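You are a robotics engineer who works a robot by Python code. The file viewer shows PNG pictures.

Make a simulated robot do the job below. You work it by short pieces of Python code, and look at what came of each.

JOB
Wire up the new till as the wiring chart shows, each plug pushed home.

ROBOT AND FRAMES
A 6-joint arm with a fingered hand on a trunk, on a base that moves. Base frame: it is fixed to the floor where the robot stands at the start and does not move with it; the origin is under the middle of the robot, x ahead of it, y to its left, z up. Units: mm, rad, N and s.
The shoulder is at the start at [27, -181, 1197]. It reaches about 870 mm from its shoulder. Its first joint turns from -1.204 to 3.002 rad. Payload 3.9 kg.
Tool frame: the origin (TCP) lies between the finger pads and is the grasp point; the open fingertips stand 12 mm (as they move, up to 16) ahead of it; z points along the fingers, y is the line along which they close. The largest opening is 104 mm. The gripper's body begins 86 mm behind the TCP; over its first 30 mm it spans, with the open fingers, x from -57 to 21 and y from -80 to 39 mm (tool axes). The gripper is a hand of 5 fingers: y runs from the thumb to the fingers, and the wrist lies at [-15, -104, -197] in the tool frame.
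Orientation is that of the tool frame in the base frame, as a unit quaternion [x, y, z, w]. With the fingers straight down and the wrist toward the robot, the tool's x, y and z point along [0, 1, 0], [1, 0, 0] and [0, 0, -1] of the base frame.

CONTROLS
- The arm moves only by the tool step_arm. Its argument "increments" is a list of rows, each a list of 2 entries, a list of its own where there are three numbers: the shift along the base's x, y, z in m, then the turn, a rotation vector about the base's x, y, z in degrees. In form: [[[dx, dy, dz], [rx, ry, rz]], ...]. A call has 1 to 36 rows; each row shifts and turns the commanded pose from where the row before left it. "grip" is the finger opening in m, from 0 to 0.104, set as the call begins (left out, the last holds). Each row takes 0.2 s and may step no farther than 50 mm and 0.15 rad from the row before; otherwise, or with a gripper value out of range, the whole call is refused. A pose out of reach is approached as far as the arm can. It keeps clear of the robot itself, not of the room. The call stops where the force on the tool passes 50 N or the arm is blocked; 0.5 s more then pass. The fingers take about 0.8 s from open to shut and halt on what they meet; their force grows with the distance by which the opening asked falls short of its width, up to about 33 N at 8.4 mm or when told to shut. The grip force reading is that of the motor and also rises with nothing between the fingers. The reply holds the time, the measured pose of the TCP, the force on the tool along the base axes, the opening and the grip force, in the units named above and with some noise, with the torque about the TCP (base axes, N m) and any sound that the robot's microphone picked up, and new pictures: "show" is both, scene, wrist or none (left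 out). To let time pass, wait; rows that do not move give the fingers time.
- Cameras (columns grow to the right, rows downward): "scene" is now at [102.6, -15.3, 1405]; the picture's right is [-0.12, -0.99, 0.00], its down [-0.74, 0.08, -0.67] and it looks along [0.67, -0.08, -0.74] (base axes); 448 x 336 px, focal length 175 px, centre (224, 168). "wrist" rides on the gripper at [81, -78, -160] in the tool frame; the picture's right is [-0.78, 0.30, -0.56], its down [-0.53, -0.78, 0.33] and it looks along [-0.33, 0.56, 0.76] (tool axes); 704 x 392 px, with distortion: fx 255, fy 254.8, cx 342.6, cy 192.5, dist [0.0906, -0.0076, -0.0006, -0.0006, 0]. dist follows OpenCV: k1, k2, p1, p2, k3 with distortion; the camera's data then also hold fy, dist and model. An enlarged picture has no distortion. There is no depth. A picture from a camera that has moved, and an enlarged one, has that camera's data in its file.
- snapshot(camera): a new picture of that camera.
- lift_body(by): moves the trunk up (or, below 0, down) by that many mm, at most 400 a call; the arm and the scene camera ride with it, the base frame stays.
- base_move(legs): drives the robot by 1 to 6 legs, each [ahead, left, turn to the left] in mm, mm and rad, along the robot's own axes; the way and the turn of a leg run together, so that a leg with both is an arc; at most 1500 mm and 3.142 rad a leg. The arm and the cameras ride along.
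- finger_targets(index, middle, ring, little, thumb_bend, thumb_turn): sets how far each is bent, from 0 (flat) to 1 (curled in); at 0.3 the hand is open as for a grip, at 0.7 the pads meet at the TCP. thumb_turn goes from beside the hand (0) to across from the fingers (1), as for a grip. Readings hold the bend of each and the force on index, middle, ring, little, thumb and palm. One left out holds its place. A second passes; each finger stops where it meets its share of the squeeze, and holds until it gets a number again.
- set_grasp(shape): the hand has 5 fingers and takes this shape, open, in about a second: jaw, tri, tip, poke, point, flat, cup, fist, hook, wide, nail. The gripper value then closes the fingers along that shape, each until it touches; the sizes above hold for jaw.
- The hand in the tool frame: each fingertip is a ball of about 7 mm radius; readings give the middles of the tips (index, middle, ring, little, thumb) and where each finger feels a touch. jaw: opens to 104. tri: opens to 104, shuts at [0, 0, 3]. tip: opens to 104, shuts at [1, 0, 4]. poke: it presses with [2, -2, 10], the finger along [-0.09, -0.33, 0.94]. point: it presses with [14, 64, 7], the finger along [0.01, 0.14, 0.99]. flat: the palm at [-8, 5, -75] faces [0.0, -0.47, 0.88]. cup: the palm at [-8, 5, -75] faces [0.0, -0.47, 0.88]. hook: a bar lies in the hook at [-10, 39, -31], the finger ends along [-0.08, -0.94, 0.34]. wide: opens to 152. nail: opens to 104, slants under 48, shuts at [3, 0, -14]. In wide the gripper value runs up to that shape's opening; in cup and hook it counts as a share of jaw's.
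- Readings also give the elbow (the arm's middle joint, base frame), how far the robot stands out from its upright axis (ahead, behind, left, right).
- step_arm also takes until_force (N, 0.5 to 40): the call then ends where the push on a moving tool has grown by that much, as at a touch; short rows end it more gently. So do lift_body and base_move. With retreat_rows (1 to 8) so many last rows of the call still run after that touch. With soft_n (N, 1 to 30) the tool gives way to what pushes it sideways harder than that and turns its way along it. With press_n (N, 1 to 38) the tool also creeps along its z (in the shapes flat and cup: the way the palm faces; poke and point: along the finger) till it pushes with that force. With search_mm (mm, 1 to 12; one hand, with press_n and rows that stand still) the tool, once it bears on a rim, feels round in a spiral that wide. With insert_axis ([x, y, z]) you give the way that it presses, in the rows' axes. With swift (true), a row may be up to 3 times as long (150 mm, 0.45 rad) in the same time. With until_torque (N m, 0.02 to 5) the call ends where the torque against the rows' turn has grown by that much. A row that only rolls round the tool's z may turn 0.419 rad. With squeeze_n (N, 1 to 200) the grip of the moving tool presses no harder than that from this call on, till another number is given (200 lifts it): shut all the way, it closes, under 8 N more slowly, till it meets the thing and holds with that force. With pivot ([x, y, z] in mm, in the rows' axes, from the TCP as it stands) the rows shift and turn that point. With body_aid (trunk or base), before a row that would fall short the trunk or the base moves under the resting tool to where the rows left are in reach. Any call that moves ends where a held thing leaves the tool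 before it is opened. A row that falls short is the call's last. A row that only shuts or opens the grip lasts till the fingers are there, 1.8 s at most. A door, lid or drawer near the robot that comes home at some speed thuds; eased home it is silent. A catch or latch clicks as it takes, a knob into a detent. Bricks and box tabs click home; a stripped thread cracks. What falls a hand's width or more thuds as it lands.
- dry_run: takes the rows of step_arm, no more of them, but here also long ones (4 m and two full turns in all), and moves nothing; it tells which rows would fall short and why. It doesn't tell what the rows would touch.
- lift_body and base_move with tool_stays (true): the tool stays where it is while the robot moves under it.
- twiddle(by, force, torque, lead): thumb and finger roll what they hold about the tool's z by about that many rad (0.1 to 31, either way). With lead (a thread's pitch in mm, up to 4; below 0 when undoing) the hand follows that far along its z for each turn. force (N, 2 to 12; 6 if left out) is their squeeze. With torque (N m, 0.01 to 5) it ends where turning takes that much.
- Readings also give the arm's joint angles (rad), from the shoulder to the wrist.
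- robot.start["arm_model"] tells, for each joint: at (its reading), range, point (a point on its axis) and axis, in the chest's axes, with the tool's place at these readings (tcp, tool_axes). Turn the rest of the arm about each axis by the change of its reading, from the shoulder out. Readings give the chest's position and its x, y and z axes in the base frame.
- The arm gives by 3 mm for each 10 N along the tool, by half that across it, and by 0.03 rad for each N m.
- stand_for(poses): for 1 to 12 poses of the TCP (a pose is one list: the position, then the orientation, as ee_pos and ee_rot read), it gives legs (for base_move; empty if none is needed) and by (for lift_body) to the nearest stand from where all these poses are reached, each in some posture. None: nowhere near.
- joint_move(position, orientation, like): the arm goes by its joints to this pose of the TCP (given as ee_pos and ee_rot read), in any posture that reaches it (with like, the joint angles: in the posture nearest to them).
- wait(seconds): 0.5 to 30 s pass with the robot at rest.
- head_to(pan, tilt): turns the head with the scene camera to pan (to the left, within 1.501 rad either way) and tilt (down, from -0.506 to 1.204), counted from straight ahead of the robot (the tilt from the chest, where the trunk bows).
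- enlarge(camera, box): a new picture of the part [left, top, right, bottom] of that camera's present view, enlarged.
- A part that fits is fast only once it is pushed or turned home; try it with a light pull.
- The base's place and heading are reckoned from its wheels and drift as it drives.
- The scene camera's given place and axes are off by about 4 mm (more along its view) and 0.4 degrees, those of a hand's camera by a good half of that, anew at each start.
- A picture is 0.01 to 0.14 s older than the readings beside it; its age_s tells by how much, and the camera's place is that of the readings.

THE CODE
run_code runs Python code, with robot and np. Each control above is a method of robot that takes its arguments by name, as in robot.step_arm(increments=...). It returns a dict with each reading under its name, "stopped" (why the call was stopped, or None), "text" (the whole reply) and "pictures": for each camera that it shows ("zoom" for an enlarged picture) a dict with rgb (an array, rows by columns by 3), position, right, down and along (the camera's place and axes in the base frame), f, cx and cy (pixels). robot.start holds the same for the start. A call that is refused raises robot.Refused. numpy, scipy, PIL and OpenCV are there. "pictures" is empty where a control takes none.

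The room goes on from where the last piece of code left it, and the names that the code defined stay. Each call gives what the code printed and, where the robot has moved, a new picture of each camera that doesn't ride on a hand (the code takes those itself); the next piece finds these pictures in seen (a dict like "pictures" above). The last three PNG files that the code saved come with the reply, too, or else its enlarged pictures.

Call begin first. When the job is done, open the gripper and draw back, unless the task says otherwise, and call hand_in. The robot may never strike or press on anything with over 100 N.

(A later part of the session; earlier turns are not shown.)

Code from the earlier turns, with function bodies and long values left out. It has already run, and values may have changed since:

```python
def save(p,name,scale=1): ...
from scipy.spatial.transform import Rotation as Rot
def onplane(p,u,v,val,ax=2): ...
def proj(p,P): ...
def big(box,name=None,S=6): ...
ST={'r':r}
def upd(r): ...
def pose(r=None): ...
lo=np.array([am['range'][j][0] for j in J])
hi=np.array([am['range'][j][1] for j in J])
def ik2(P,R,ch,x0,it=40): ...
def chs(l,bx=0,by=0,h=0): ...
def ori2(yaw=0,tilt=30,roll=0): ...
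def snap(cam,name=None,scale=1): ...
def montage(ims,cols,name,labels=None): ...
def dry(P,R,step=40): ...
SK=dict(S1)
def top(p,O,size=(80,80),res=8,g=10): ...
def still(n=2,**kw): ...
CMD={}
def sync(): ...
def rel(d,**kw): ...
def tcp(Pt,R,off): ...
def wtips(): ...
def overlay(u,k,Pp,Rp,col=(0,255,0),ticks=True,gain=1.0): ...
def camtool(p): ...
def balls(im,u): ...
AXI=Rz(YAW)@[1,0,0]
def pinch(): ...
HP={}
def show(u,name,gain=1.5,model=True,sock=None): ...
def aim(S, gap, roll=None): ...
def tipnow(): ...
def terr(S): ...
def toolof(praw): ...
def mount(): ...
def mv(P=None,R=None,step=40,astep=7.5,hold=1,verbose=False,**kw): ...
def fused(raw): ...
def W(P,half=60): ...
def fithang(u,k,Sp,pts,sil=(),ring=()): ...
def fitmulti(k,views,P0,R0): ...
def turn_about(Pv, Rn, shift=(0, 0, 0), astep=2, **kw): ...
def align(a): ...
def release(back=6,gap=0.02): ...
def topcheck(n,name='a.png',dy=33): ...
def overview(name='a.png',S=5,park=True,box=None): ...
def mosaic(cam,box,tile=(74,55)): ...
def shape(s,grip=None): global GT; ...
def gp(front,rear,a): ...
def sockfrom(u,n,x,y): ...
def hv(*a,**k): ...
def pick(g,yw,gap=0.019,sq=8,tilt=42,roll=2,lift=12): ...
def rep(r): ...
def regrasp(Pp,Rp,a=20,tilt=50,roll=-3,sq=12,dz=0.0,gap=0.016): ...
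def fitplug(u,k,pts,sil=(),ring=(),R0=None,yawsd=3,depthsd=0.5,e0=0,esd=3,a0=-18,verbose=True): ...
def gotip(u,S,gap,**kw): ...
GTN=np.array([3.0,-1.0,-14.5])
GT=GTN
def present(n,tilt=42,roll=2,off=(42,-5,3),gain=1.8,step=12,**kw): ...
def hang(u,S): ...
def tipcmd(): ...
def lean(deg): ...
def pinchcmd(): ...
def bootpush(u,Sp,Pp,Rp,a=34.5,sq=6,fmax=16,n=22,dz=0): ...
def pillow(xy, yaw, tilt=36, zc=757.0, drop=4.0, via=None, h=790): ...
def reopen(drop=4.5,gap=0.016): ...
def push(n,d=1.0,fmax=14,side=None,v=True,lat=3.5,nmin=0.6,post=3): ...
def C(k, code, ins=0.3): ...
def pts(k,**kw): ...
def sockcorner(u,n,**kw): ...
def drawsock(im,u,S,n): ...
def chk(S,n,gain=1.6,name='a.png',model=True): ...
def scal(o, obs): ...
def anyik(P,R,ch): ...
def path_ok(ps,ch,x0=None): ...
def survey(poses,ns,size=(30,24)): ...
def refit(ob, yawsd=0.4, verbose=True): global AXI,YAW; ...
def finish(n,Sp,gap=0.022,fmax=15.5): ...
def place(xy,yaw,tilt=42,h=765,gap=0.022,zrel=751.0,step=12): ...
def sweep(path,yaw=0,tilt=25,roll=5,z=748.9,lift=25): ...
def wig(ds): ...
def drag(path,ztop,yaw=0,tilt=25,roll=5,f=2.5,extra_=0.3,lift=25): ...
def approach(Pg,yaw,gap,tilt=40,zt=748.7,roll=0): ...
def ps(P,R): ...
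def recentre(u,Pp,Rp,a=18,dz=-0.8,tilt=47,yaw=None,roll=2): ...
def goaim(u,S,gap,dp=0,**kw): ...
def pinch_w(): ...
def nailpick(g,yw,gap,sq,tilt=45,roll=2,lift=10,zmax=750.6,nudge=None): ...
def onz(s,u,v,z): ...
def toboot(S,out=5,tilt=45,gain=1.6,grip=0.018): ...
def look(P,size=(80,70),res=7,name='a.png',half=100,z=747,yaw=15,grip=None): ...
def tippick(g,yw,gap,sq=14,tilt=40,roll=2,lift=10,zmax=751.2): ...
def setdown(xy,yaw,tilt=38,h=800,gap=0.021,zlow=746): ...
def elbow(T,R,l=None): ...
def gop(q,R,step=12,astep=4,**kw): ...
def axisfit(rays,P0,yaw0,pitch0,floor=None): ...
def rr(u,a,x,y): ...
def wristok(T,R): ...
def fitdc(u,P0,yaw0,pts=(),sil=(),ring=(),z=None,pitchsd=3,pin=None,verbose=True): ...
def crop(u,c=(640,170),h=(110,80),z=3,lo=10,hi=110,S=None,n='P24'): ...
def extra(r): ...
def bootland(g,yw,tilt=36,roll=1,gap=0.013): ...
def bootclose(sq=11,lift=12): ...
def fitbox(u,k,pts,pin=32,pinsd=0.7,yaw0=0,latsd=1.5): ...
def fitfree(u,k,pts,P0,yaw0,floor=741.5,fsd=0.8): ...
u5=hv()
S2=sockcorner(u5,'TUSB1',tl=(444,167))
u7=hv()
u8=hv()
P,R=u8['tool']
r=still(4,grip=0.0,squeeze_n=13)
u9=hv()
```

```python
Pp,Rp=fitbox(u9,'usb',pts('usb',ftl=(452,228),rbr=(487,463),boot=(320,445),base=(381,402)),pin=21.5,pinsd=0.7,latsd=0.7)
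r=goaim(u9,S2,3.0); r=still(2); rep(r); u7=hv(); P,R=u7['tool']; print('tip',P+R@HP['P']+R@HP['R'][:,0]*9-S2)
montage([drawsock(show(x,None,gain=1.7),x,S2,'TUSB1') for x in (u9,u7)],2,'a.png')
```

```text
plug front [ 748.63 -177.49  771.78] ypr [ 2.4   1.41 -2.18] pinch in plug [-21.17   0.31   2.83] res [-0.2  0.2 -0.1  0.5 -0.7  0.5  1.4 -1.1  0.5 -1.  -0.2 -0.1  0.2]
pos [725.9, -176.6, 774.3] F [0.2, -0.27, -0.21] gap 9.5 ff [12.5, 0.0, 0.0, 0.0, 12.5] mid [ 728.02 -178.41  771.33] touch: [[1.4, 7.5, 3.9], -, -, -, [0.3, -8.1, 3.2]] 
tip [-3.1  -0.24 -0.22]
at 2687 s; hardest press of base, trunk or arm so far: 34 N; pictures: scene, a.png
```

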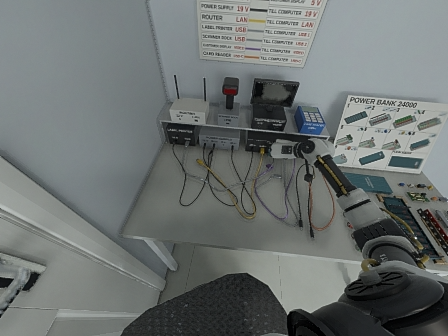

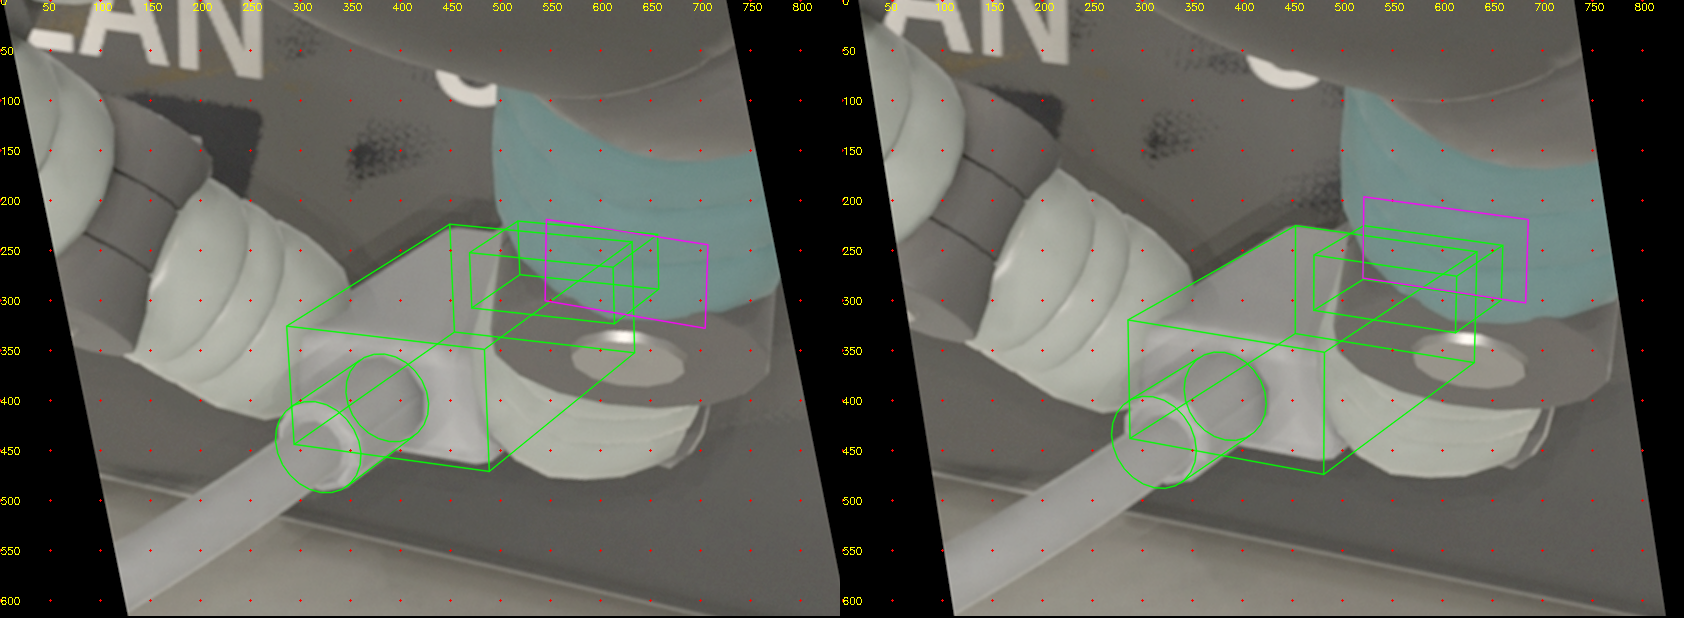

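```python
rel([0,0,0.2],step=1); push(9,d=0.8,fmax=2.5,lat=2.0); u8=hv(); rep(ST['r']); P,R=u8['tool']; print('tip',P+R@HP['P']+R@HP['R'][:,0]*9-S2)
save(dict(rgb=drawsock(show(u8,None,gain=1.7),u8,S2,'TUSB1')),'a.png')
```

```text
1: x726 F(0.1 0.0 -0.1) N12/13 | 2: x728 F(-0.0 -0.1 -0.3) N12/13 | 3: x728 F(-0.1 0.1 0.1) N12/13 | 4: x728 F(-1.2 -0.0 -0.2) N12/13 | 5: x729 F(-2.4 0.3 0.2) N13/13 | 6: x730 F(-2.3 0.9 -0.2) N13/13 | 7: x730 F(-3.3 0.2 -0.1) N13/13
pos [730.3, -177.5, 775.2] F [-3.87, 0.44, 0.52] gap 9.9 ff [12.9, 0.0, 0.0, 0.1, 13.0] mid [ 732.41 -179.3   772.22] touch: [[1.4, 6.9, 3.9], -, -, -, [0.1, -8.6, 3.0]] 
tip [ 1.82 -1.07 -0.43]
at 2695 s; hardest press of base, trunk or arm so far: 34 N; pictures: scene, a.png
```

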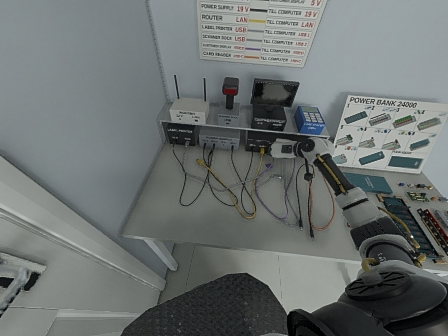

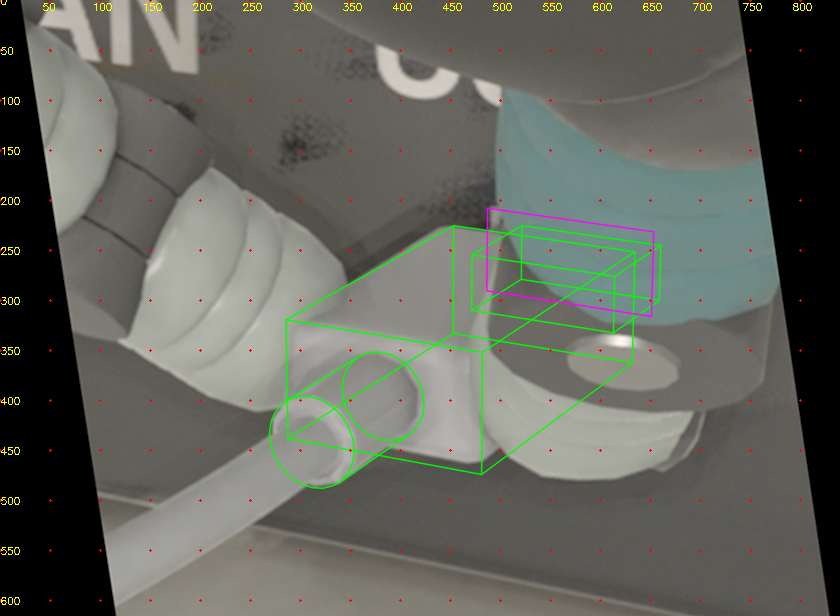

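```python
r=still(2,grip=0.0,squeeze_n=16); sn=push(9,d=1.0,fmax=8.5,lat=3.0); u8=hv(); rep(ST['r']); P,R=u8['tool']; print('tip',P+R@HP['P']+R@HP['R'][:,0]*9-S2)
save(dict(rgb=drawsock(show(u8,None,gain=1.7),u8,S2,'TUSB1')),'a.png')
```

```text
1: x733 F(-1.9 -2.1 0.4) N15/17 | 2: x733 F(-2.8 -0.9 0.7) N15/16 | 3: x734 F(-3.2 0.5 0.5) N18/16 | 4: x734 F(-5.4 1.7 -0.2) N16/16 | 5: x733 F(-7.4 1.2 0.2) N17/16 | 6: x733 F(-8.4 1.0 0.3) N17/16 | 7: x735 F(-9.3 1.0 0.5) N17/17
pos [735.1, -177.1, 775.2] F [-9.55, 0.56, 0.44] gap 11.1 ff [16.7, 0.1, 0.1, 0.0, 17.1] mid [ 736.74 -177.59  771.85] touch: [[1.0, 8.0, 3.9], -, -, -, [0.4, -8.2, 3.1]] 
tip [ 5.67 -0.4  -0.13]
at 2703 s; hardest press of base, trunk or arm so far: 34 N; pictures: scene, a.png
```

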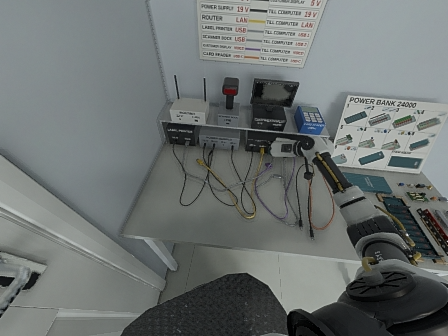

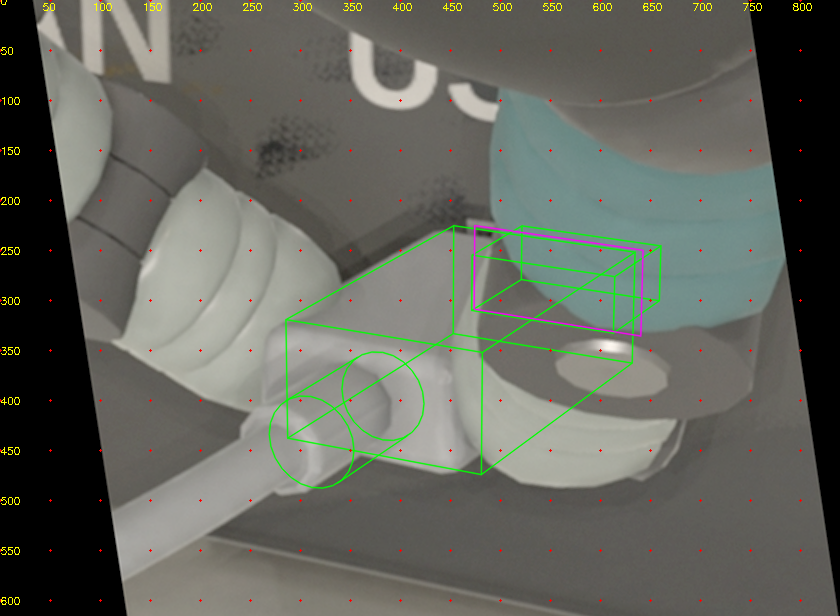

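```python
r=still(2,grip=0.0,squeeze_n=22); sn=push(10,d=1.0,fmax=17,lat=3.5); u8=hv(); rep(ST['r']); P,R=u8['tool']; print(sn,'tip',P+R@HP['P']+R@HP['R'][:,0]*9-S2)
save(dict(rgb=drawsock(show(u8,None,gain=1.7),u8,S2,'TUSB1')),'a.png')
```

```text
1: x736 F(-11.4 -0.0 0.4) N22/22 | 2: x736 F(-11.9 -0.4 0.8) N22/22 | 3: x738 F(-8.9 -0.8 0.5) N21/22 ['heard: snap'] | 4: x738 F(-8.6 -0.9 0.6) N21/22 | 5: x738 F(-11.0 -1.0 1.1) N22/23 | 6: x739 F(-13.3 -0.2 1.0) N23/23
pos [739.5, -177.7, 773.9] F [-13.49, 0.45, 0.66] gap 10.4 ff [22.6, 0.0, 0.0, 0.0, 22.9] mid [ 741.69 -178.65  771.04] touch: [[0.4, 7.7, 3.0], -, -, -, [-0.5, -8.3, 3.3]] 
True tip [10.74 -0.92 -1.31]
at 2709 s; hardest press of base, trunk or arm so far: 34 N; pictures: scene, a.png
```

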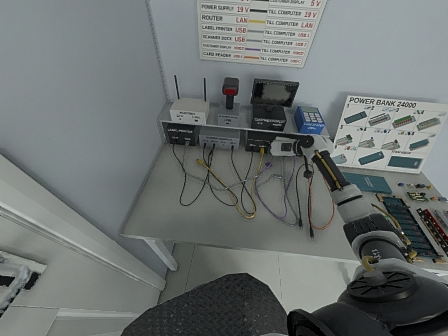

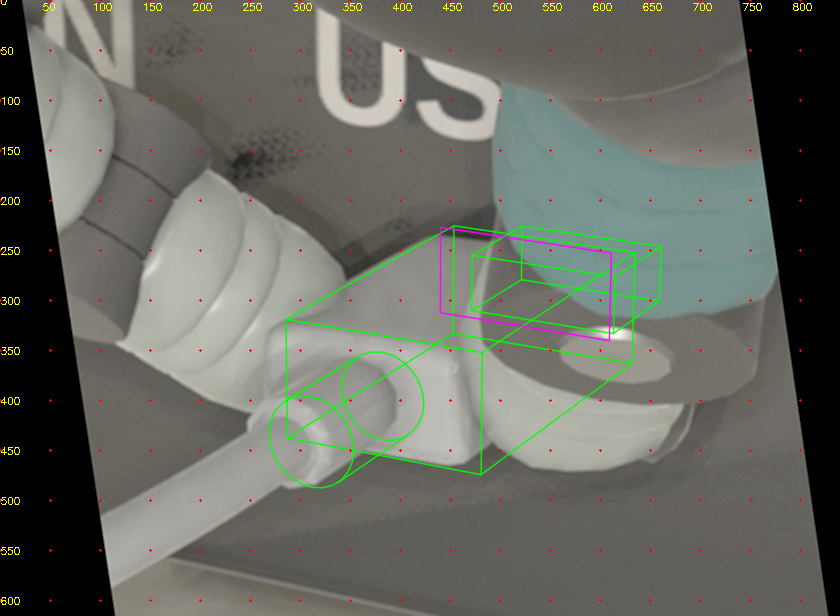

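```python
push(1,d=1.0,fmax=16); rel(-AXI*6,step=2); r=still(5,grip=0.022); rel([-6,0,8],step=4); rel([-12,0,25],step=12); SK['TUSB1']=S2.copy()
u=topcheck('TUSB1',None); i1=overlay(u,None,0,0,gain=1.6,ticks=False)
u=topcheck('TLAN',None); i2=overlay(u,None,0,0,gain=1.6,ticks=False); montage([i1,i2],2,'b.png')
mv(CMD['P']+[-35,0,30])
T=np.array([690,200,900.]); R=ori2(0,25); print(dry(T,R),elbow(T,R),wristok(T,R))
mv(T,R); s=snap('scene'); c=proj(s,[[790,100,930],[790,-460,930],[310,100,742],[310,-460,742]])
box=[int(c[:,0].min()),int(c[:,1].min()),int(c[:,0].max()),int(c[:,1].max())]; OV=big(box,'a.png',6)
```

```text
1: x740 F(-14.9 1.7 1.4) N24/23
every row is in reach (1.37, 942) (np.True_, array([ 620.,   96., 1085.]), 209)
at 2722 s; hardest press of base, trunk or arm so far: 34 N; pictures: scene, b.png, a.png
```

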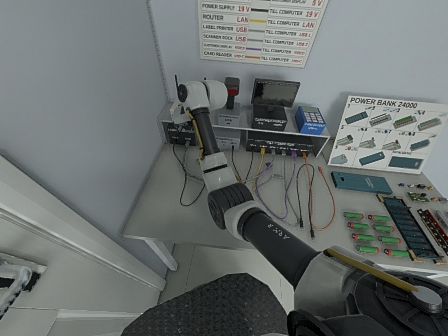

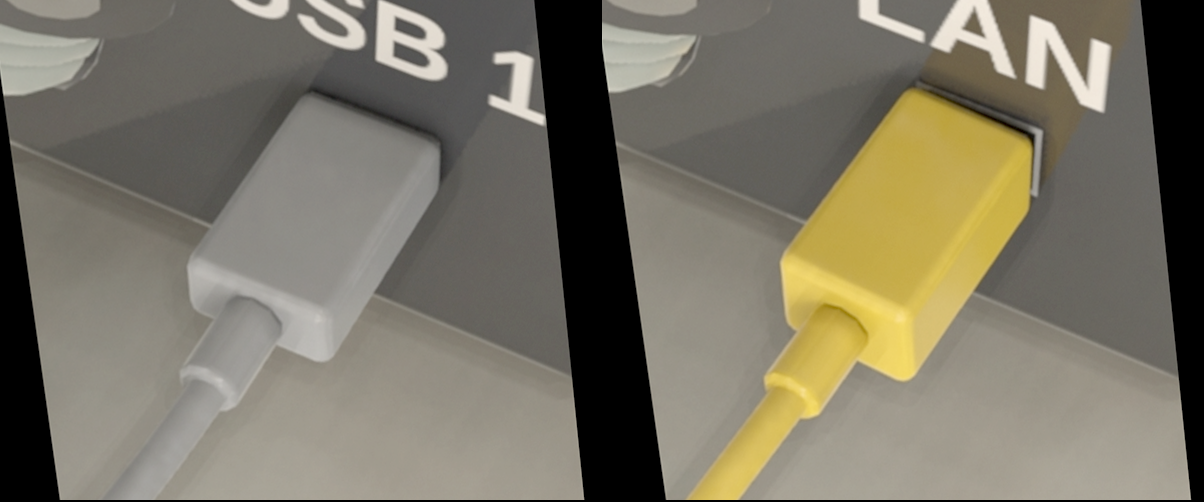

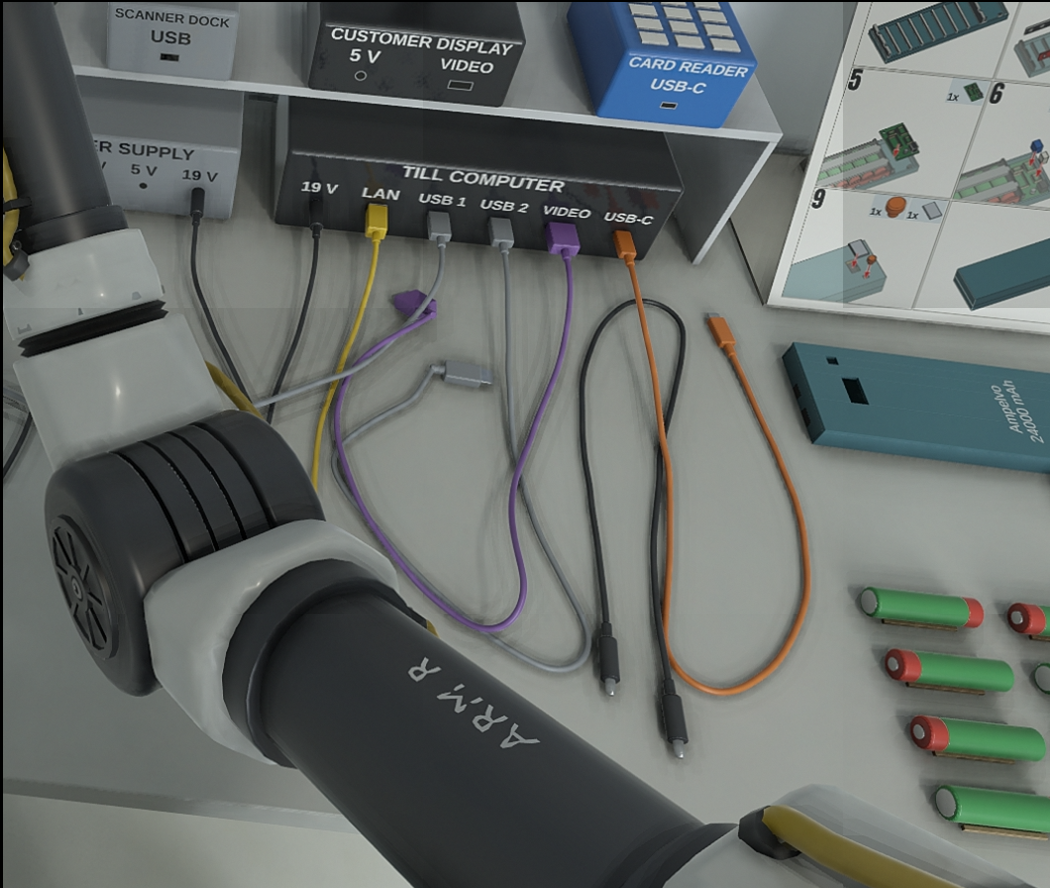

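```python
print(lo,hi)
for px in ((607,640),(611,690),(673,700),(680,750)): print(px,onplane(OV,*px,746).round())
def Q(R): return [float(v) for v in Rot.from_matrix(R).as_quat()]
poses=[]
for q,yw,tl in (([395,-250,749],0,0),([370,-282,749],0,0),([400,-150,790],-70,0),([400,-20,749],-140,0),([400,-20,749],30,36)):
    R=ori2(yw,tl); poses.append([float(v) for v in tcp(q,R,GTN)]+Q(R))
print(robot.stand_for(poses=poses)['text'])
print(robot.stand_for(poses=poses[:4])['text'])
```

```text
[-1.15 -0.4   0.03 -2.86 -2.01 -3.  ] [2.97 2.57 2.51 2.86 2.01 3.  ]
(607, 640) [ 431. -250.  746.]
(611, 690) [ 400. -245.  746.]
(673, 700) [ 397. -280.  746.]
(680, 750) [ 368. -277.  746.]
legs: [[-150.0, 0.0, 0.0]]
by: 0.0
legs: [[-150.0, 0.0, 0.0]]
by: 0.0
at 2722 s; hardest press of base, trunk or arm so far: 34 N; pictures: scene
```

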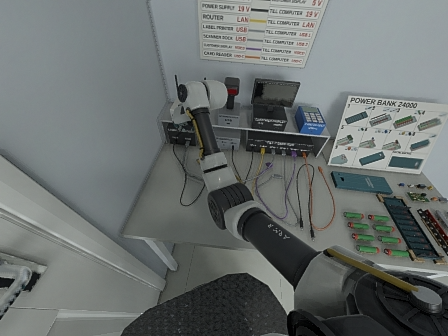

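```python
x0=np.delete(np.array(ST['r']['joint angles']),2)
def pathtest(ch,path,x0):
    out=[]; x=x0.copy(); prev=None
    for q,yw,tl in path:
        q=np.array(q,float)
        n=1 if prev is None else 8
        worst=0; mm=9
        for k in range(1,n+1):
            qq,y_,t_=(q,yw,tl) if prev is None else tuple(a+(b-a)*k/n for a,b in zip(prev,(q,yw,tl)))
            R=ori2(y_,t_); x,e,el=ik2(tcp(qq,R,GTN),R,ch,x,80); worst=max(worst,e); mm=min(mm,np.min(np.minimum(x-lo,hi-x)))
        out.append('%d:e%.0f m%.2f j3=%.2f el%s'%(yw,worst,mm,x[2],el.round().astype(int).tolist())); prev=(q,yw,tl)
    return out
path=[([620,-100,880],0,20),([440,-220,830],0,0),([415,-248,749],5,0),([383,-279,749],0,0),([400,-170,790],-60,0),([400,-60,790],-110,0),([420,20,749],-140,0)]
path2=[([620,-100,880],0,20),([420,20,830],20,10),([405,10,749],35,36),([420,20,790],30,36),([600,40,790],10,36)]
for bx,by,h,l in ((-100,-10,10,30),(-128,-46,25,-40),(-128,-46,25,30),(-150,-20,10,-40),(-150,-20,10,30),(-180,-30,10,-20)):
    ch=chs(l,bx,by,h); print((bx,by,h,l),ch[0].round()); print('  ',pathtest(ch,path,x0)); print('  ',pathtest(ch,path2,x0))
```

```text
(-100, -10, 10, 30) [-123.  -19. 1232.]
   ['0:e6 m0.17 j3=0.21 el[261, -172, 1126]', '0:e585 m0.00 j3=0.07 el[236, -291, 1108]', '5:e557 m0.00 j3=0.03 el[247, -315, 1169]', '0:e551 m0.00 j3=0.03 el[228, -327, 1127]', '-60:e464 m0.00 j3=1.59 el[35, -338, 951]', '-110:e185 m0.00 j3=1.96 el[7, -172, 906]', '-140:e347 m0.00 j3=2.01 el[-2, -78, 923]']
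   ['0:e6 m0.17 j3=0.21 el[261, -172, 1126]', '20:e683 m0.00 j3=0.58 el[219, -156, 1044]', '35:e718 m0.00 j3=0.03 el[278, -183, 1207]', '30:e683 m0.00 j3=0.61 el[197, -175, 1014]', '10:e821 m0.00 j3=0.03 el[256, -139, 1119]']
(-128, -46, 25, -40) [-125.  -50. 1155.]
   ['0:e0 m0.47 j3=1.14 el[269, -215, 979]', '0:e0 m0.38 j3=1.72 el[159, -422, 984]', '5:e0 m0.57 j3=1.62 el[135, -422, 963]', '0:e0 m0.64 j3=1.73 el[119, -476, 1041]', '-60:e0 m0.33 j3=2.18 el[63, -406, 909]', '-110:e0 m0.16 j3=1.90 el[24, -89, 839]', '-140:e0 m0.03 j3=1.35 el[61, -26, 875]']
   ['0:e0 m0.47 j3=1.14 el[269, -215, 979]', '20:e0 m0.11 j3=1.76 el[170, -161, 877]', '35:e0 m0.15 j3=1.85 el[97, -228, 840]', '30:e0 m0.49 j3=1.91 el[110, -212, 844]', '10:e0 m0.52 j3=1.16 el[219, -139, 921]']
(-128, -46, 25, 30) [-148.  -61. 1232.]
   ['0:e0 m0.65 j3=0.68 el[261, -195, 1086]', '0:e0 m0.47 j3=1.47 el[145, -367, 1008]', '5:e0 m0.49 j3=1.28 el[131, -359, 992]', '0:e0 m0.55 j3=1.44 el[96, -413, 1011]', '-60:e0 m0.61 j3=1.91 el[27, -343, 938]', '-110:e0 m0.22 j3=1.64 el[5, -118, 914]', '-140:e0 m0.10 j3=1.00 el[67, -48, 958]']
   ['0:e0 m0.65 j3=0.68 el[261, -195, 1086]', '20:e0 m0.30 j3=1.48 el[143, -160, 957]', '35:e0 m0.34 j3=1.51 el[84, -211, 924]', '30:e0 m0.56 j3=1.61 el[89, -202, 925]', '10:e0 m0.47 j3=0.51 el[235, -125, 1060]']
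(-150, -20, 10, -40) [-148.  -25. 1155.]
   ['0:e20 m0.38 j3=0.42 el[254, -171, 1154]', '0:e584 m0.00 j3=0.18 el[225, -292, 1057]', '5:e491 m0.00 j3=0.03 el[219, -315, 1067]', '0:e483 m0.00 j3=0.13 el[196, -325, 1019]', '-60:e383 m0.00 j3=1.67 el[50, -349, 888]', '-110:e184 m0.00 j3=2.04 el[30, -168, 838]', '-140:e365 m0.00 j3=2.16 el[-11, -65, 852]']
   ['0:e20 m0.38 j3=0.42 el[254, -171, 1154]', '20:e0 m0.07 j3=1.40 el[143, -101, 920]', '35:e0 m0.10 j3=1.55 el[77, -144, 862]', '30:e0 m0.30 j3=1.61 el[87, -129, 870]', '10:e2 m0.27 j3=0.31 el[228, -110, 1050]']
(-150, -20, 10, 30) [-173.  -29. 1232.]
   ['0:e57 m0.50 j3=0.53 el[226, -172, 1192]', '0:e45 m0.29 j3=0.96 el[149, -262, 1027]', '5:e0 m0.30 j3=0.59 el[159, -262, 1039]', '0:e0 m0.39 j3=0.98 el[102, -303, 994]', '-60:e0 m0.45 j3=1.64 el[11, -229, 922]', '-110:e0 m0.05 j3=1.39 el[-8, -65, 942]', '-140:e21 m0.00 j3=0.65 el[68, -35, 998]']
   ['0:e57 m0.50 j3=0.53 el[226, -172, 1192]', '20:e43 m0.27 j3=1.05 el[130, -112, 1011]', '35:e0 m0.27 j3=1.15 el[78, -149, 958]', '30:e0 m0.32 j3=1.26 el[78, -138, 960]', '10:e67 m0.17 j3=0.27 el[150, -120, 1031]']
(-180, -30, 10, -20) [-185.  -36. 1177.]
   ['0:e56 m0.50 j3=0.53 el[216, -176, 1162]', '0:e44 m0.00 j3=1.05 el[149, -268, 984]', '5:e0 m0.20 j3=0.87 el[138, -276, 972]', '0:e0 m0.27 j3=1.15 el[92, -318, 942]', '-60:e0 m0.35 j3=1.72 el[23, -231, 874]', '-110:e0 m0.02 j3=1.47 el[-1, -58, 899]', '-140:e46 m0.00 j3=0.79 el[63, -41, 946]']
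   ['0:e56 m0.50 j3=0.53 el[216, -176, 1162]', '20:e42 m0.23 j3=1.11 el[132, -112, 972]', '35:e0 m0.25 j3=1.28 el[74, -149, 907]', '30:e0 m0.31 j3=1.35 el[79, -137, 913]', '10:e49 m0.31 j3=0.61 el[198, -121, 1098]']
at 2722 s; hardest press of base, trunk or arm so far: 34 N; pictures: none, as the robot has not moved
```

```python
mv([660,-100,880],ori2(0,20))
r=upd(robot.base_move(legs=[[-150,0,0]])); sync(); print(r['robot x, y, heading'],r['stopped'],r['ee_pos'])
r=upd(robot.lift_body(by=90)); sync(); print(r['chest position'],r['ee_pos'],r['stopped'])
shape('nail',0.022); sync()
T=np.array([430,-190,850.]); R=ori2(10,10); print(dry(T,R),elbow(T,R)); mv(T,R); upd(robot.wait(seconds=0.5))
p=W([400,-262,747],100); save(dict(rgb=top(p,[405,-262,747],(110,110),6)),'a.png')
```

```text
[-127.4, -46.4, 0.438] None [520.7, -159.7, 876.9]
[-139.4, -59.8, 1228.7] [520.4, -160.9, 965.6] None
every row is in reach (1.76, 1014)
at 2734 s; hardest press of base, trunk or arm so far: 34 N; pictures: scene, a.png
```

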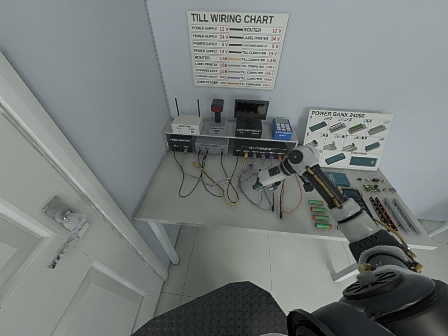

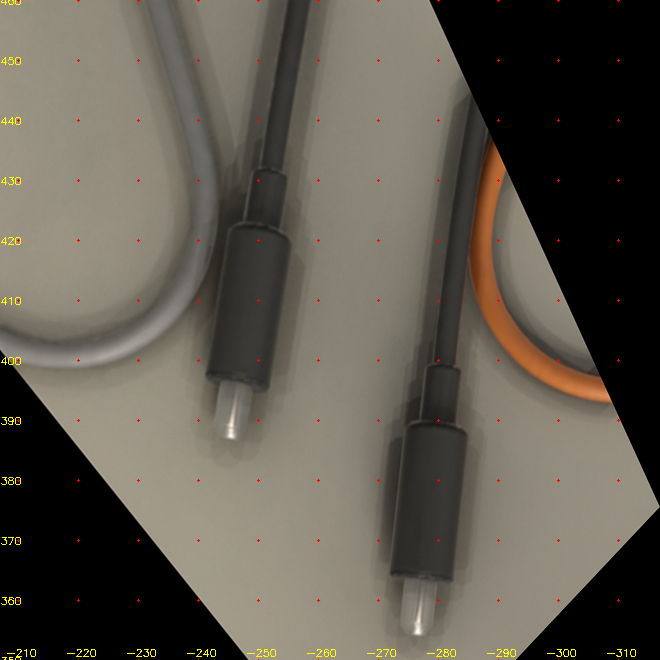

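```python
x0=np.delete(np.array(ST['r']['joint angles']),2); print(x0)
def yawrange(ch,q,tl,x0,sgn):
    x=x0.copy(); last=None
    for t_ in (10,20,tl): R=ori2(0,t_); x,e,el=ik2(tcp(q,R,GTN),R,ch,x,80)
    if e>1: return 'x'
    for yw in range(0,230,5):
        R=ori2(sgn*yw,tl); x,e,el=ik2(tcp(q,R,GTN),R,ch,x,60)
        if e>1 or x[2]<0.4: break
        last=(sgn*yw,x.round(1).tolist(),el.round().astype(int).tolist())
    return last
for bx,by,h,l in ((-128,-46,25,30),(-128,-46,25,100),(-50,-10,25,30),(-50,-10,25,100),(7,16,25,-60),(7,16,25,30),(-100,-250,45,30),(-50,-400,60,30)):
    ch=chs(l,bx,by,h)
    for q in ([395,-279,749],[500,-100,749]):
        print((bx,by,h,l),q,yawrange(ch,q,36,x0,1),yawrange(ch,q,36,x0,-1))
```

```text
[ 0.2   0.83  1.77  1.38 -1.44 -1.17]
(-128, -46, 25, 30) [395, -279, 749] (70, [0.4, 0.7, 0.9, 1.4, -1.9, -2.9], [167, -345, 1012]) (-190, [0.8, 0.3, 0.4, -0.2, -2.0, 1.7], [216, -182, 1018])
(-128, -46, 25, 30) [500, -100, 749] (50, [0.8, 0.4, 0.5, 1.1, -1.5, -2.7], [233, -217, 1039]) (-110, [0.7, -0.1, 0.5, -1.0, -1.3, 0.9], [162, -85, 995])
(-128, -46, 25, 100) [395, -279, 749] (45, [0.5, 0.6, 0.4, 1.4, -1.5, -3.0], [169, -318, 1097]) (-145, [0.5, 0.1, 0.4, -0.7, -1.4, 1.3], [145, -170, 1057])
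(-128, -46, 25, 100) [500, -100, 749] (0, [0.4, 0.3, 0.4, -1.6, 0.7, 0.6], [141, -240, 1051]) (-35, [0.3, 0.3, 0.8, -2.7, 0.4, 2.1], [105, -246, 1027])
(-50, -10, 25, 30) [395, -279, 749] x x
(-50, -10, 25, 30) [500, -100, 749] (80, [0.7, 0.4, 0.7, 1.1, -1.9, -2.9], [288, -196, 1012]) (-150, [0.7, -0.0, 0.5, -0.7, -1.8, 1.4], [251, -55, 1002])
(-50, -10, 25, 100) [395, -279, 749] (60, [0.1, 0.7, 0.9, 1.5, -1.6, -3.0], [176, -341, 1072]) (-185, [0.5, 0.2, 0.5, -0.2, -1.8, 1.7], [224, -172, 1054])
(-50, -10, 25, 100) [500, -100, 749] (45, [0.4, 0.4, 0.7, 1.3, -1.4, -2.7], [234, -222, 1065]) (-110, [0.4, -0.1, 0.5, -1.0, -1.2, 1.1], [179, -79, 1042])
(7, 16, 25, -60) [395, -279, 749] x x
(7, 16, 25, -60) [500, -100, 749] (85, [0.4, 0.7, 1.7, 1.7, -2.0, -2.4], [294, -298, 897]) (-135, [0.4, -0.1, 1.6, -1.0, -2.0, 0.7], [215, -52, 817])
(7, 16, 25, 30) [395, -279, 749] x x
(7, 16, 25, 30) [500, -100, 749] (85, [0.4, 0.5, 1.2, 1.2, -2.0, -2.8], [286, -224, 972]) (-160, [0.5, -0.0, 0.9, -0.7, -2.0, 1.4], [261, -58, 956])
(-100, -250, 45, 30) [395, -279, 749] (105, [0.2, 0.7, 1.3, 1.5, -2.0, -2.9], [238, -466, 986]) (-135, [0.3, 0.1, 1.3, -0.6, -2.0, 1.2], [134, -314, 919])
(-100, -250, 45, 30) [500, -100, 749] (75, [0.8, 0.4, 0.6, 1.1, -1.6, -2.7], [298, -292, 1038]) (-100, [0.8, -0.1, 0.4, -0.9, -1.4, 1.1], [196, -181, 1007])
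(-50, -400, 60, 30) [395, -279, 749] (125, [0.2, 0.6, 1.4, 1.4, -2.0, -2.8], [312, -514, 968]) (-115, [0.2, -0.0, 1.3, -0.8, -2.0, 1.1], [153, -393, 914])
(-50, -400, 60, 30) [500, -100, 749] (85, [0.7, 0.4, 0.6, 1.2, -1.6, -2.6], [344, -352, 1027]) (-80, [0.7, -0.1, 0.5, -0.9, -1.4, 1.0], [216, -268, 995])
at 2734 s; hardest press of base, trunk or arm so far: 34 N; pictures: none, as the robot has not moved
```

```python
x0=np.delete(np.array(ST['r']['joint angles']),2)
chn=(np.array(ST['r']['chest position']),np.array(ST['r']['chest axes']).T)
print(pathtest(chn,[([400,-250,830],0,0),([377,-278,749],-5,0),([385,-265,800],-10,0),([420,-180,810],-40,0),([480,-110,810],-65,0)],x0))
for l in (-60,0,30):
  print(l,pathtest(chs(l,7,16,25),[([520,-130,830],0,0),([480,-110,810],-65,0),([560,-30,800],-100,0),([650,50,790],-130,0),([650,50,749],-130,0)],x0))
mv([385,-265,810],ori2(0,3))
ok=nailpick(np.array([375.5,-278.2]),-5.3,0.021,7,tilt=0,roll=1,lift=12,zmax=752); print(ok)
```

```text
['0:e0 m0.69 j3=1.68 el[115, -439, 1044]', '-5:e0 m0.71 j3=1.56 el[87, -436, 1022]', '-10:e0 m0.79 j3=1.72 el[92, -463, 1060]', '-40:e0 m0.64 j3=1.87 el[74, -385, 969]', '-65:e0 m0.65 j3=1.68 el[98, -240, 923]']
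-60 ['0:e0 m0.48 j3=2.04 el[284, -414, 1065]', '-65:e135 m0.04 j3=2.45 el[226, -426, 1019]', '-100:e0 m0.08 j3=2.03 el[205, -78, 809]', '-130:e0 m0.22 j3=1.32 el[285, 11, 871]', '-130:e0 m0.22 j3=1.25 el[277, 4, 863]']
0 ['0:e0 m0.64 j3=1.87 el[250, -365, 1002]', '-65:e0 m0.27 j3=2.25 el[134, -332, 930]', '-100:e0 m0.30 j3=1.82 el[174, -96, 875]', '-130:e0 m0.24 j3=1.06 el[273, -4, 942]', '-130:e0 m0.25 j3=0.94 el[273, -8, 940]']
30 ['0:e0 m0.60 j3=1.76 el[239, -337, 1004]', '-65:e0 m0.38 j3=2.13 el[115, -303, 943]', '-100:e0 m0.37 j3=1.70 el[164, -102, 910]', '-130:e0 m0.26 j3=0.88 el[274, -9, 984]', '-130:e0 m0.26 j3=0.71 el[280, -10, 988]']
landed [ 1.    1.23 -1.42] tips [ 378.47 -257.59  748.02] [ 375.7  -293.5   748.67]
pos [378.3, -277.8, 733.6] F [0.25, 0.23, 2.22] gap 22.0 ff [2.1, 0.1, 0.0, 0.0, 1.2] mid [ 375.33 -277.87  748.79] touch: [[6.1, 14.1, -7.0], -, -, -, [1.7, -18.5, -8.0]] 
pos [378.0, -277.3, 733.4] F [0.12, 0.47, 3.06] gap 6.4 ff [8.4, 0.0, 0.0, 0.0, 6.2] mid [ 374.09 -279.64  748.04] touch: [[4.0, 6.5, -11.8], -, -, -, [3.1, -7.4, -13.4]] 
pos [378.5, -276.5, 743.0] F [0.9, -0.1, -0.1] gap 5.9 ff [5.2, 0.0, 0.1, 0.0, 5.3] mid [ 374.54 -279.05  757.8 ] touch: [[2.7, 2.7, -13.0], -, -, -, [3.7, -7.5, -13.7]] 
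True
at 2745 s; hardest press of base, trunk or arm so far: 34 N; pictures: scene, a.png
```

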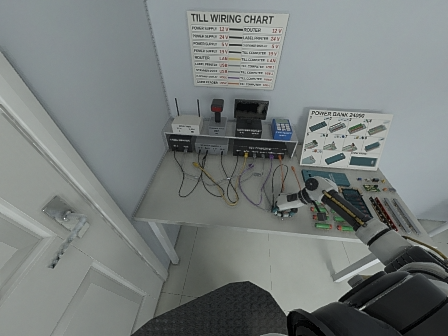

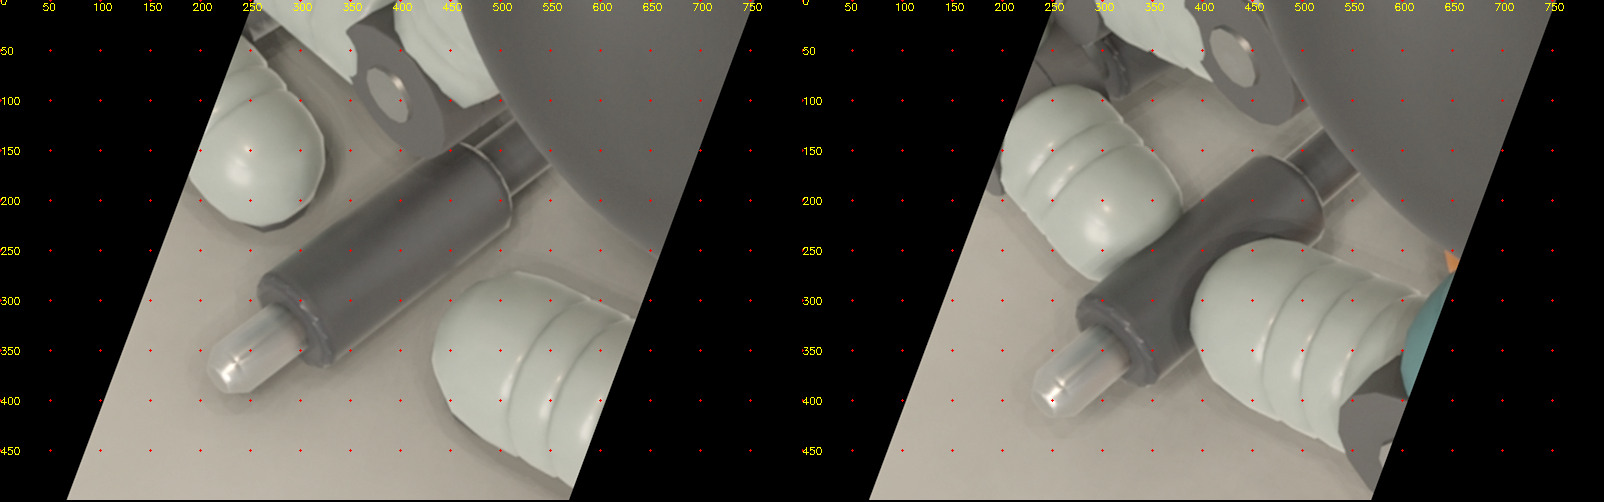

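```python
def held(): 
    f=ST['r']['finger forces']; return min(f[0],f[4])>1
def carry(path,roll=1,step=8,astep=3):
    for q,yw,tl in path:
        R=ori2(yw,tl,roll); T=tcp(q,R,GT); t=dry(T,R)
        if 'short' in t: print('STOP',q,t); return False
        r=mv(T,R,step=step,astep=astep); print(q,yw,'gap',r['finger_gap'],r['finger forces'][0],r['finger forces'][4],r['wrist_force'],r['stopped'] or '')
        if r['stopped'] or not held(): return False
    return True
def tableview(name='a.png',xr=(310,790),yr=(120,-440),S=6):
    s=snap('scene'); c=proj(s,[[xr[1],yr[0],800],[xr[1],yr[1],800],[xr[0],yr[0],742],[xr[0],yr[1],742]])
    box=[max(0,int(c[:,0].min())),max(0,int(c[:,1].min())),min(447,int(c[:,0].max())),min(335,int(c[:,1].max()))]; return big(box,name,S)
carry([([378,-275,775],-8,0),([395,-215,778],-28,0),([425,-155,778],-50,0),([470,-100,780],-70,0)])
OV=tableview(S=7)
```

```text
[378, -275, 775] -8 gap 6.0 5.4 5.2 [-0.7, 0.2, -0.5] 
[395, -215, 778] -28 gap 6.0 5.3 5.4 [-0.7, 1.1, -0.5] 
[425, -155, 778] -50 gap 6.0 5.0 5.2 [-0.3, -0.2, -0.4] 
[470, -100, 780] -70 gap 6.0 5.3 5.4 [0.2, 0.5, 0.9]
at 2753 s; hardest press of base, trunk or arm so far: 34 N; pictures: scene, a.png
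```

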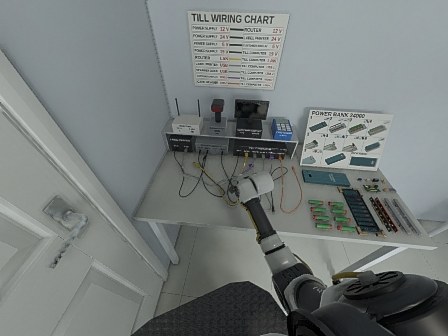

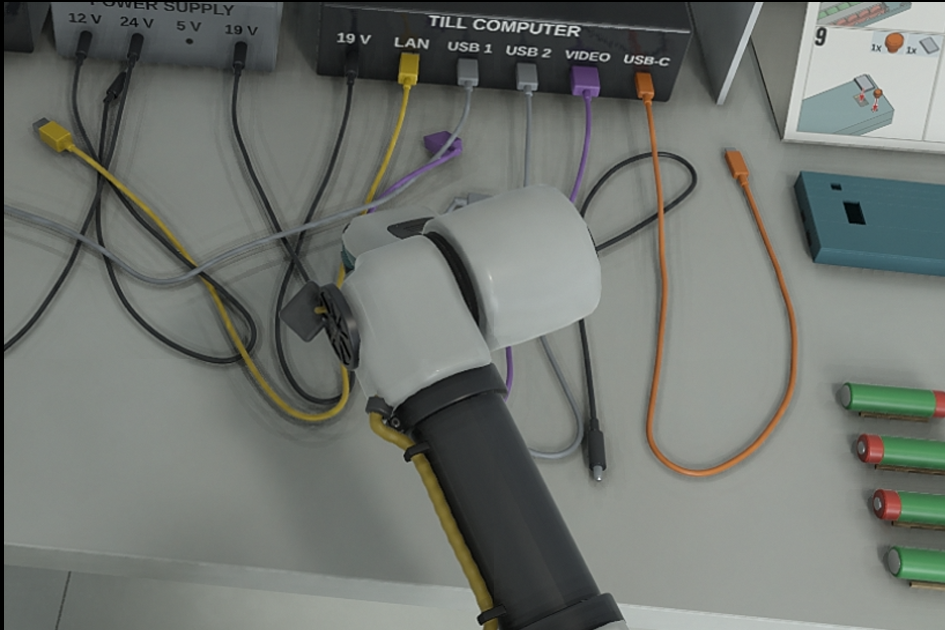

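```python
ok=carry([([505,-65,780],-82,0)])
if ok:
    r=upd(robot.base_move(legs=[[148,0,0]],tool_stays=True)); sync(); print(r['robot x, y, heading'],r['stopped'],r['ee_pos'],r['chest position'],held())
    r=upd(robot.lift_body(by=-30,tool_stays=True)); sync(); print(r['stopped'],r['ee_pos'],r['chest position'],r['elbow'],held())
    ok=carry([([540,-15,780],-100,0),([590,30,780],-120,0)])
OV=tableview(S=6)
```

```text
[505, -65, 780] -82 gap 6.0 5.3 5.1 [0.7, -0.7, 0.1] 
[5.8, 17.4, 0.434] None [506.1, -65.0, 766.0] [-7.1, 4.6, 1228.8] True
None [504.9, -66.2, 766.1] [-3.6, 5.0, 1198.5] [113.9, -173.4, 866.3] True
STOP [540, -15, 780] would fall short: row 3 (row 3: the arm would meet the robot's body; short by 17.0 mm and 0.087 rad; the last pose is in reach with the trunk moved by -150.0 mm; with body_aid the robot looks for a place from which the rows are in reach)
at 2760 s; hardest press of base, trunk or arm so far: 34 N; pictures: scene, a.png
```

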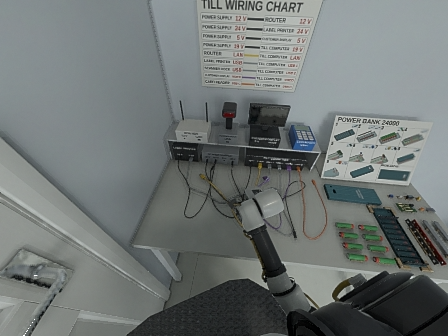

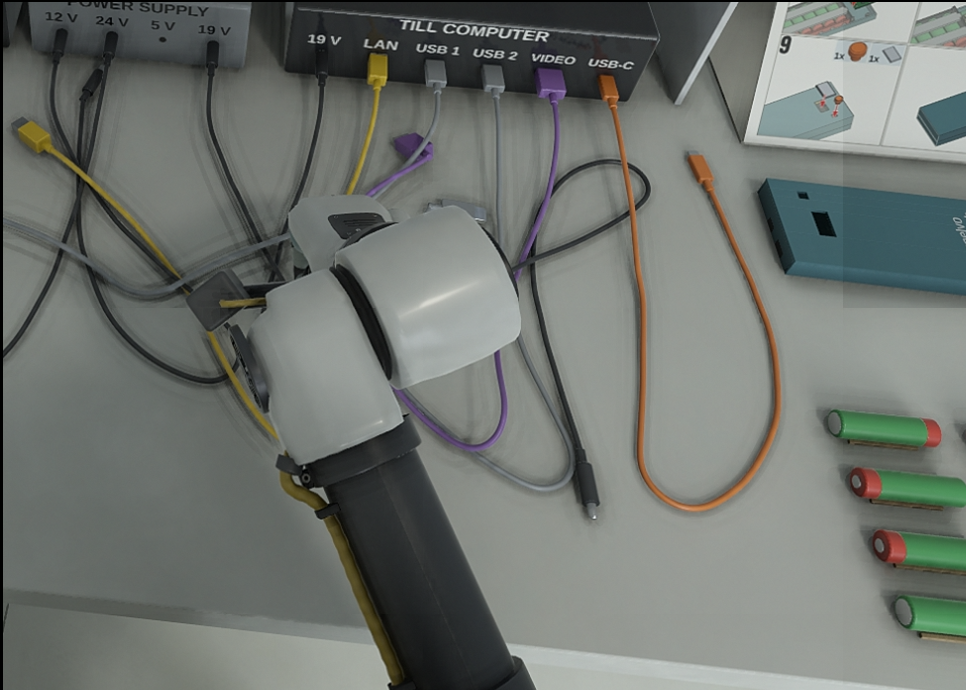

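```python
for q,yw in (([560,-40,780],-85),([600,0,780],-90),([620,20,780],-100),([650,45,780],-100),([650,45,780],-115),([650,45,780],-130)):
    R=ori2(yw,0,1); T=tcp(q,R,GT); print(q,yw,dry(T,R,step=20)[:150],elbow(T,R))
R=ori2(-125,0,1); print(robot.stand_for(poses=[[float(v) for v in tcp([650,45,749],R,GT)]+Q(R),[float(v) for v in pose()[0]]+Q(pose()[1])])['text'])
```

```text
[560, -40, 780] -85 every row is in reach (1.85, 871)
[600, 0, 780] -90 every row is in reach (1.64, 883)
[620, 20, 780] -100 every row is in reach (1.48, 896)
[650, 45, 780] -100 every row is in reach (1.3, 914)
[650, 45, 780] -115 every row is in reach (1.19, 923)
[650, 45, 780] -130 would fall short: row 5, 6, 7, 8, 9, 10 (row 5: the arm would meet the robot's body; short by 18.0 mm and 0.087 rad; another posture of the arm reache (1.05, 938)
legs: []
by: -100.0
at 2760 s; hardest press of base, trunk or arm so far: 34 N; pictures: scene
```

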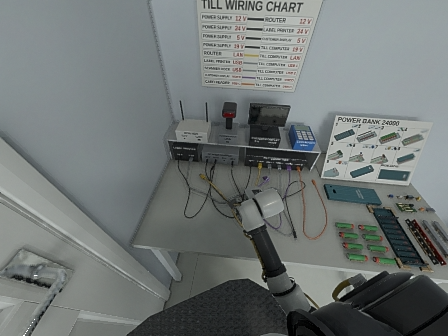

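```python
ok=carry([([560,-30,780],-86,0),([600,30,780],-95,0),([625,65,780],-103,0),([660,55,778],-118,0)])
p=snap('wrist'); save(p,'w.png'); OV=tableview(S=6)
```

```text
[560, -30, 780] -86 gap 6.0 5.3 5.1 [-1.0, 0.1, -0.2] 
[600, 30, 780] -95 gap 6.0 5.3 5.2 [0.6, -1.7, 0.9] 
[625, 65, 780] -103 gap 6.0 5.4 5.2 [-0.4, 0.0, 0.4] 
[660, 55, 778] -118 gap 6.0 5.4 5.1 [-0.1, 0.2, 0.7]
at 2768 s; hardest press of base, trunk or arm so far: 34 N; pictures: scene, w.png, a.png
```

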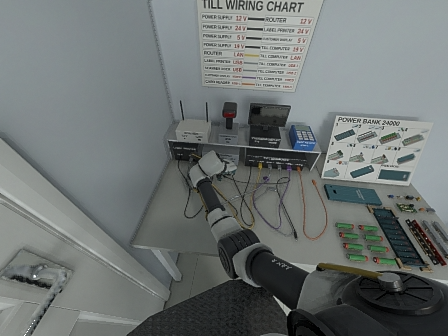

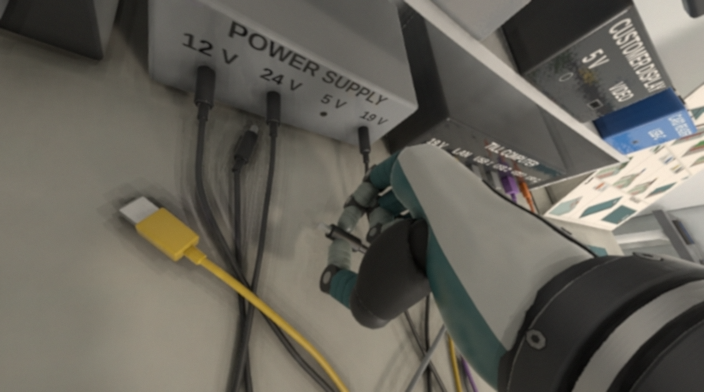

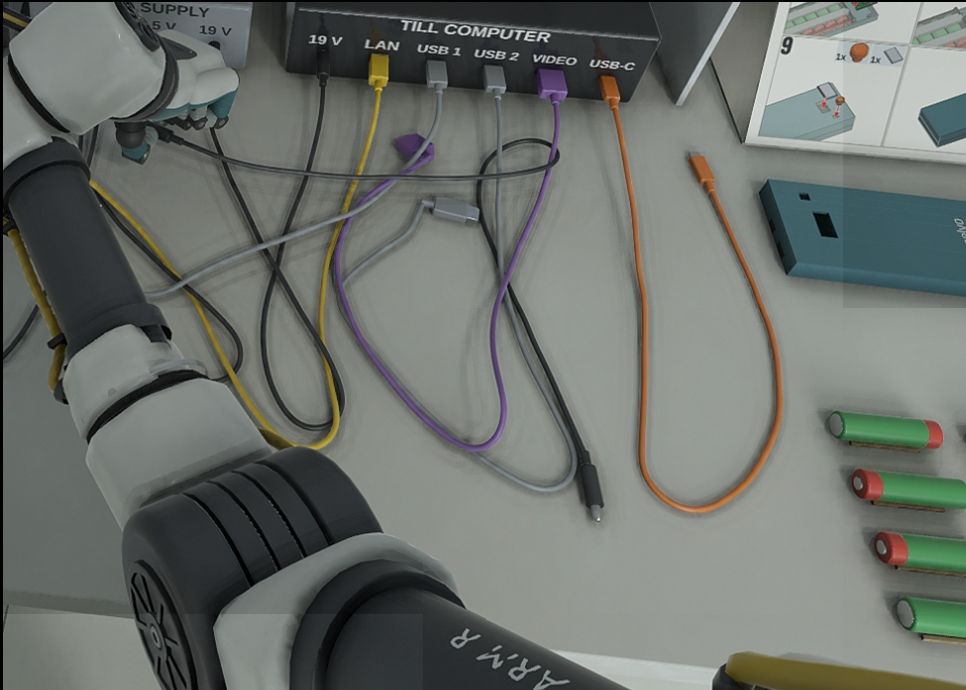

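```python
ok=carry([([625,75,778],-102,0),([600,80,775],-93,0),([615,60,772],-102,0),([634,47,765],-112,0)])
if ok:
    r=mv(tcp([634,47,747.5],CMD['R'],GT),step=2,until_force=2); rep(r); r=still(5,grip=0.02); rel([0,0,45],step=10)
    R=ori2(-60,8); mv([620,30,840],R,step=20,astep=6); mv([640,70,850],ori2(10,12),step=20,astep=6)
    p=look([640,35],size=(140,140),res=5,name='a.png',half=120)
```

```text
[625, 75, 778] -102 gap 6.0 5.5 5.2 [-0.9, 0.9, -0.4] 
STOP [600, 80, 775] would fall short: row 2 (row 2: the arm would meet the robot's body; short by 11.0 mm and 0.07 rad; the last pose is in reach with the trunk moved by 100.0 mm; with body_aid the robot looks for a place from which the rows are in reach)
at 2769 s; hardest press of base, trunk or arm so far: 34 N; pictures: scene
```

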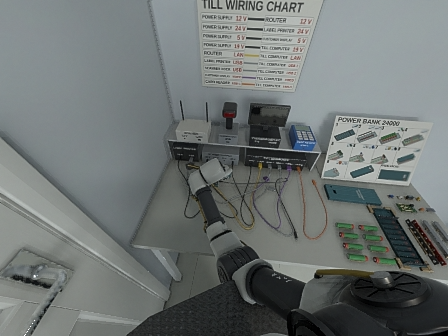

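```python
ok=carry([([630,58,772],-106,0),([634,48,765],-110,0)])
if ok:
    r=mv(tcp([634,48,747.5],CMD['R'],GT),step=2,until_force=2); rep(r); r=still(5,grip=0.02); rel([0,0,45],step=10)
    R=ori2(-60,8); mv([620,30,840],R,step=20,astep=6); mv([640,70,850],ori2(10,12),step=20,astep=6)
    p=look([640,35],size=(140,140),res=5,name='a.png',half=120)
```

```text
[630, 58, 772] -106 gap 6.0 5.2 5.2 [0.1, -1.1, 0.7] 
[634, 48, 765] -110 gap 6.0 5.3 5.2 [-0.2, 0.2, 0.5] 
pos [633.6, 45.1, 735.0] F [-0.8, -0.7, 1.7] gap 6.0 ff [5.7, 0.1, 0.0, 0.1, 5.4] mid [632.1   49.58 749.8 ] touch: [[3.1, 3.2, -13.3], -, -, -, [3.4, -6.7, -13.8]]
at 2784 s; hardest press of base, trunk or arm so far: 34 N; pictures: scene, a.png
```

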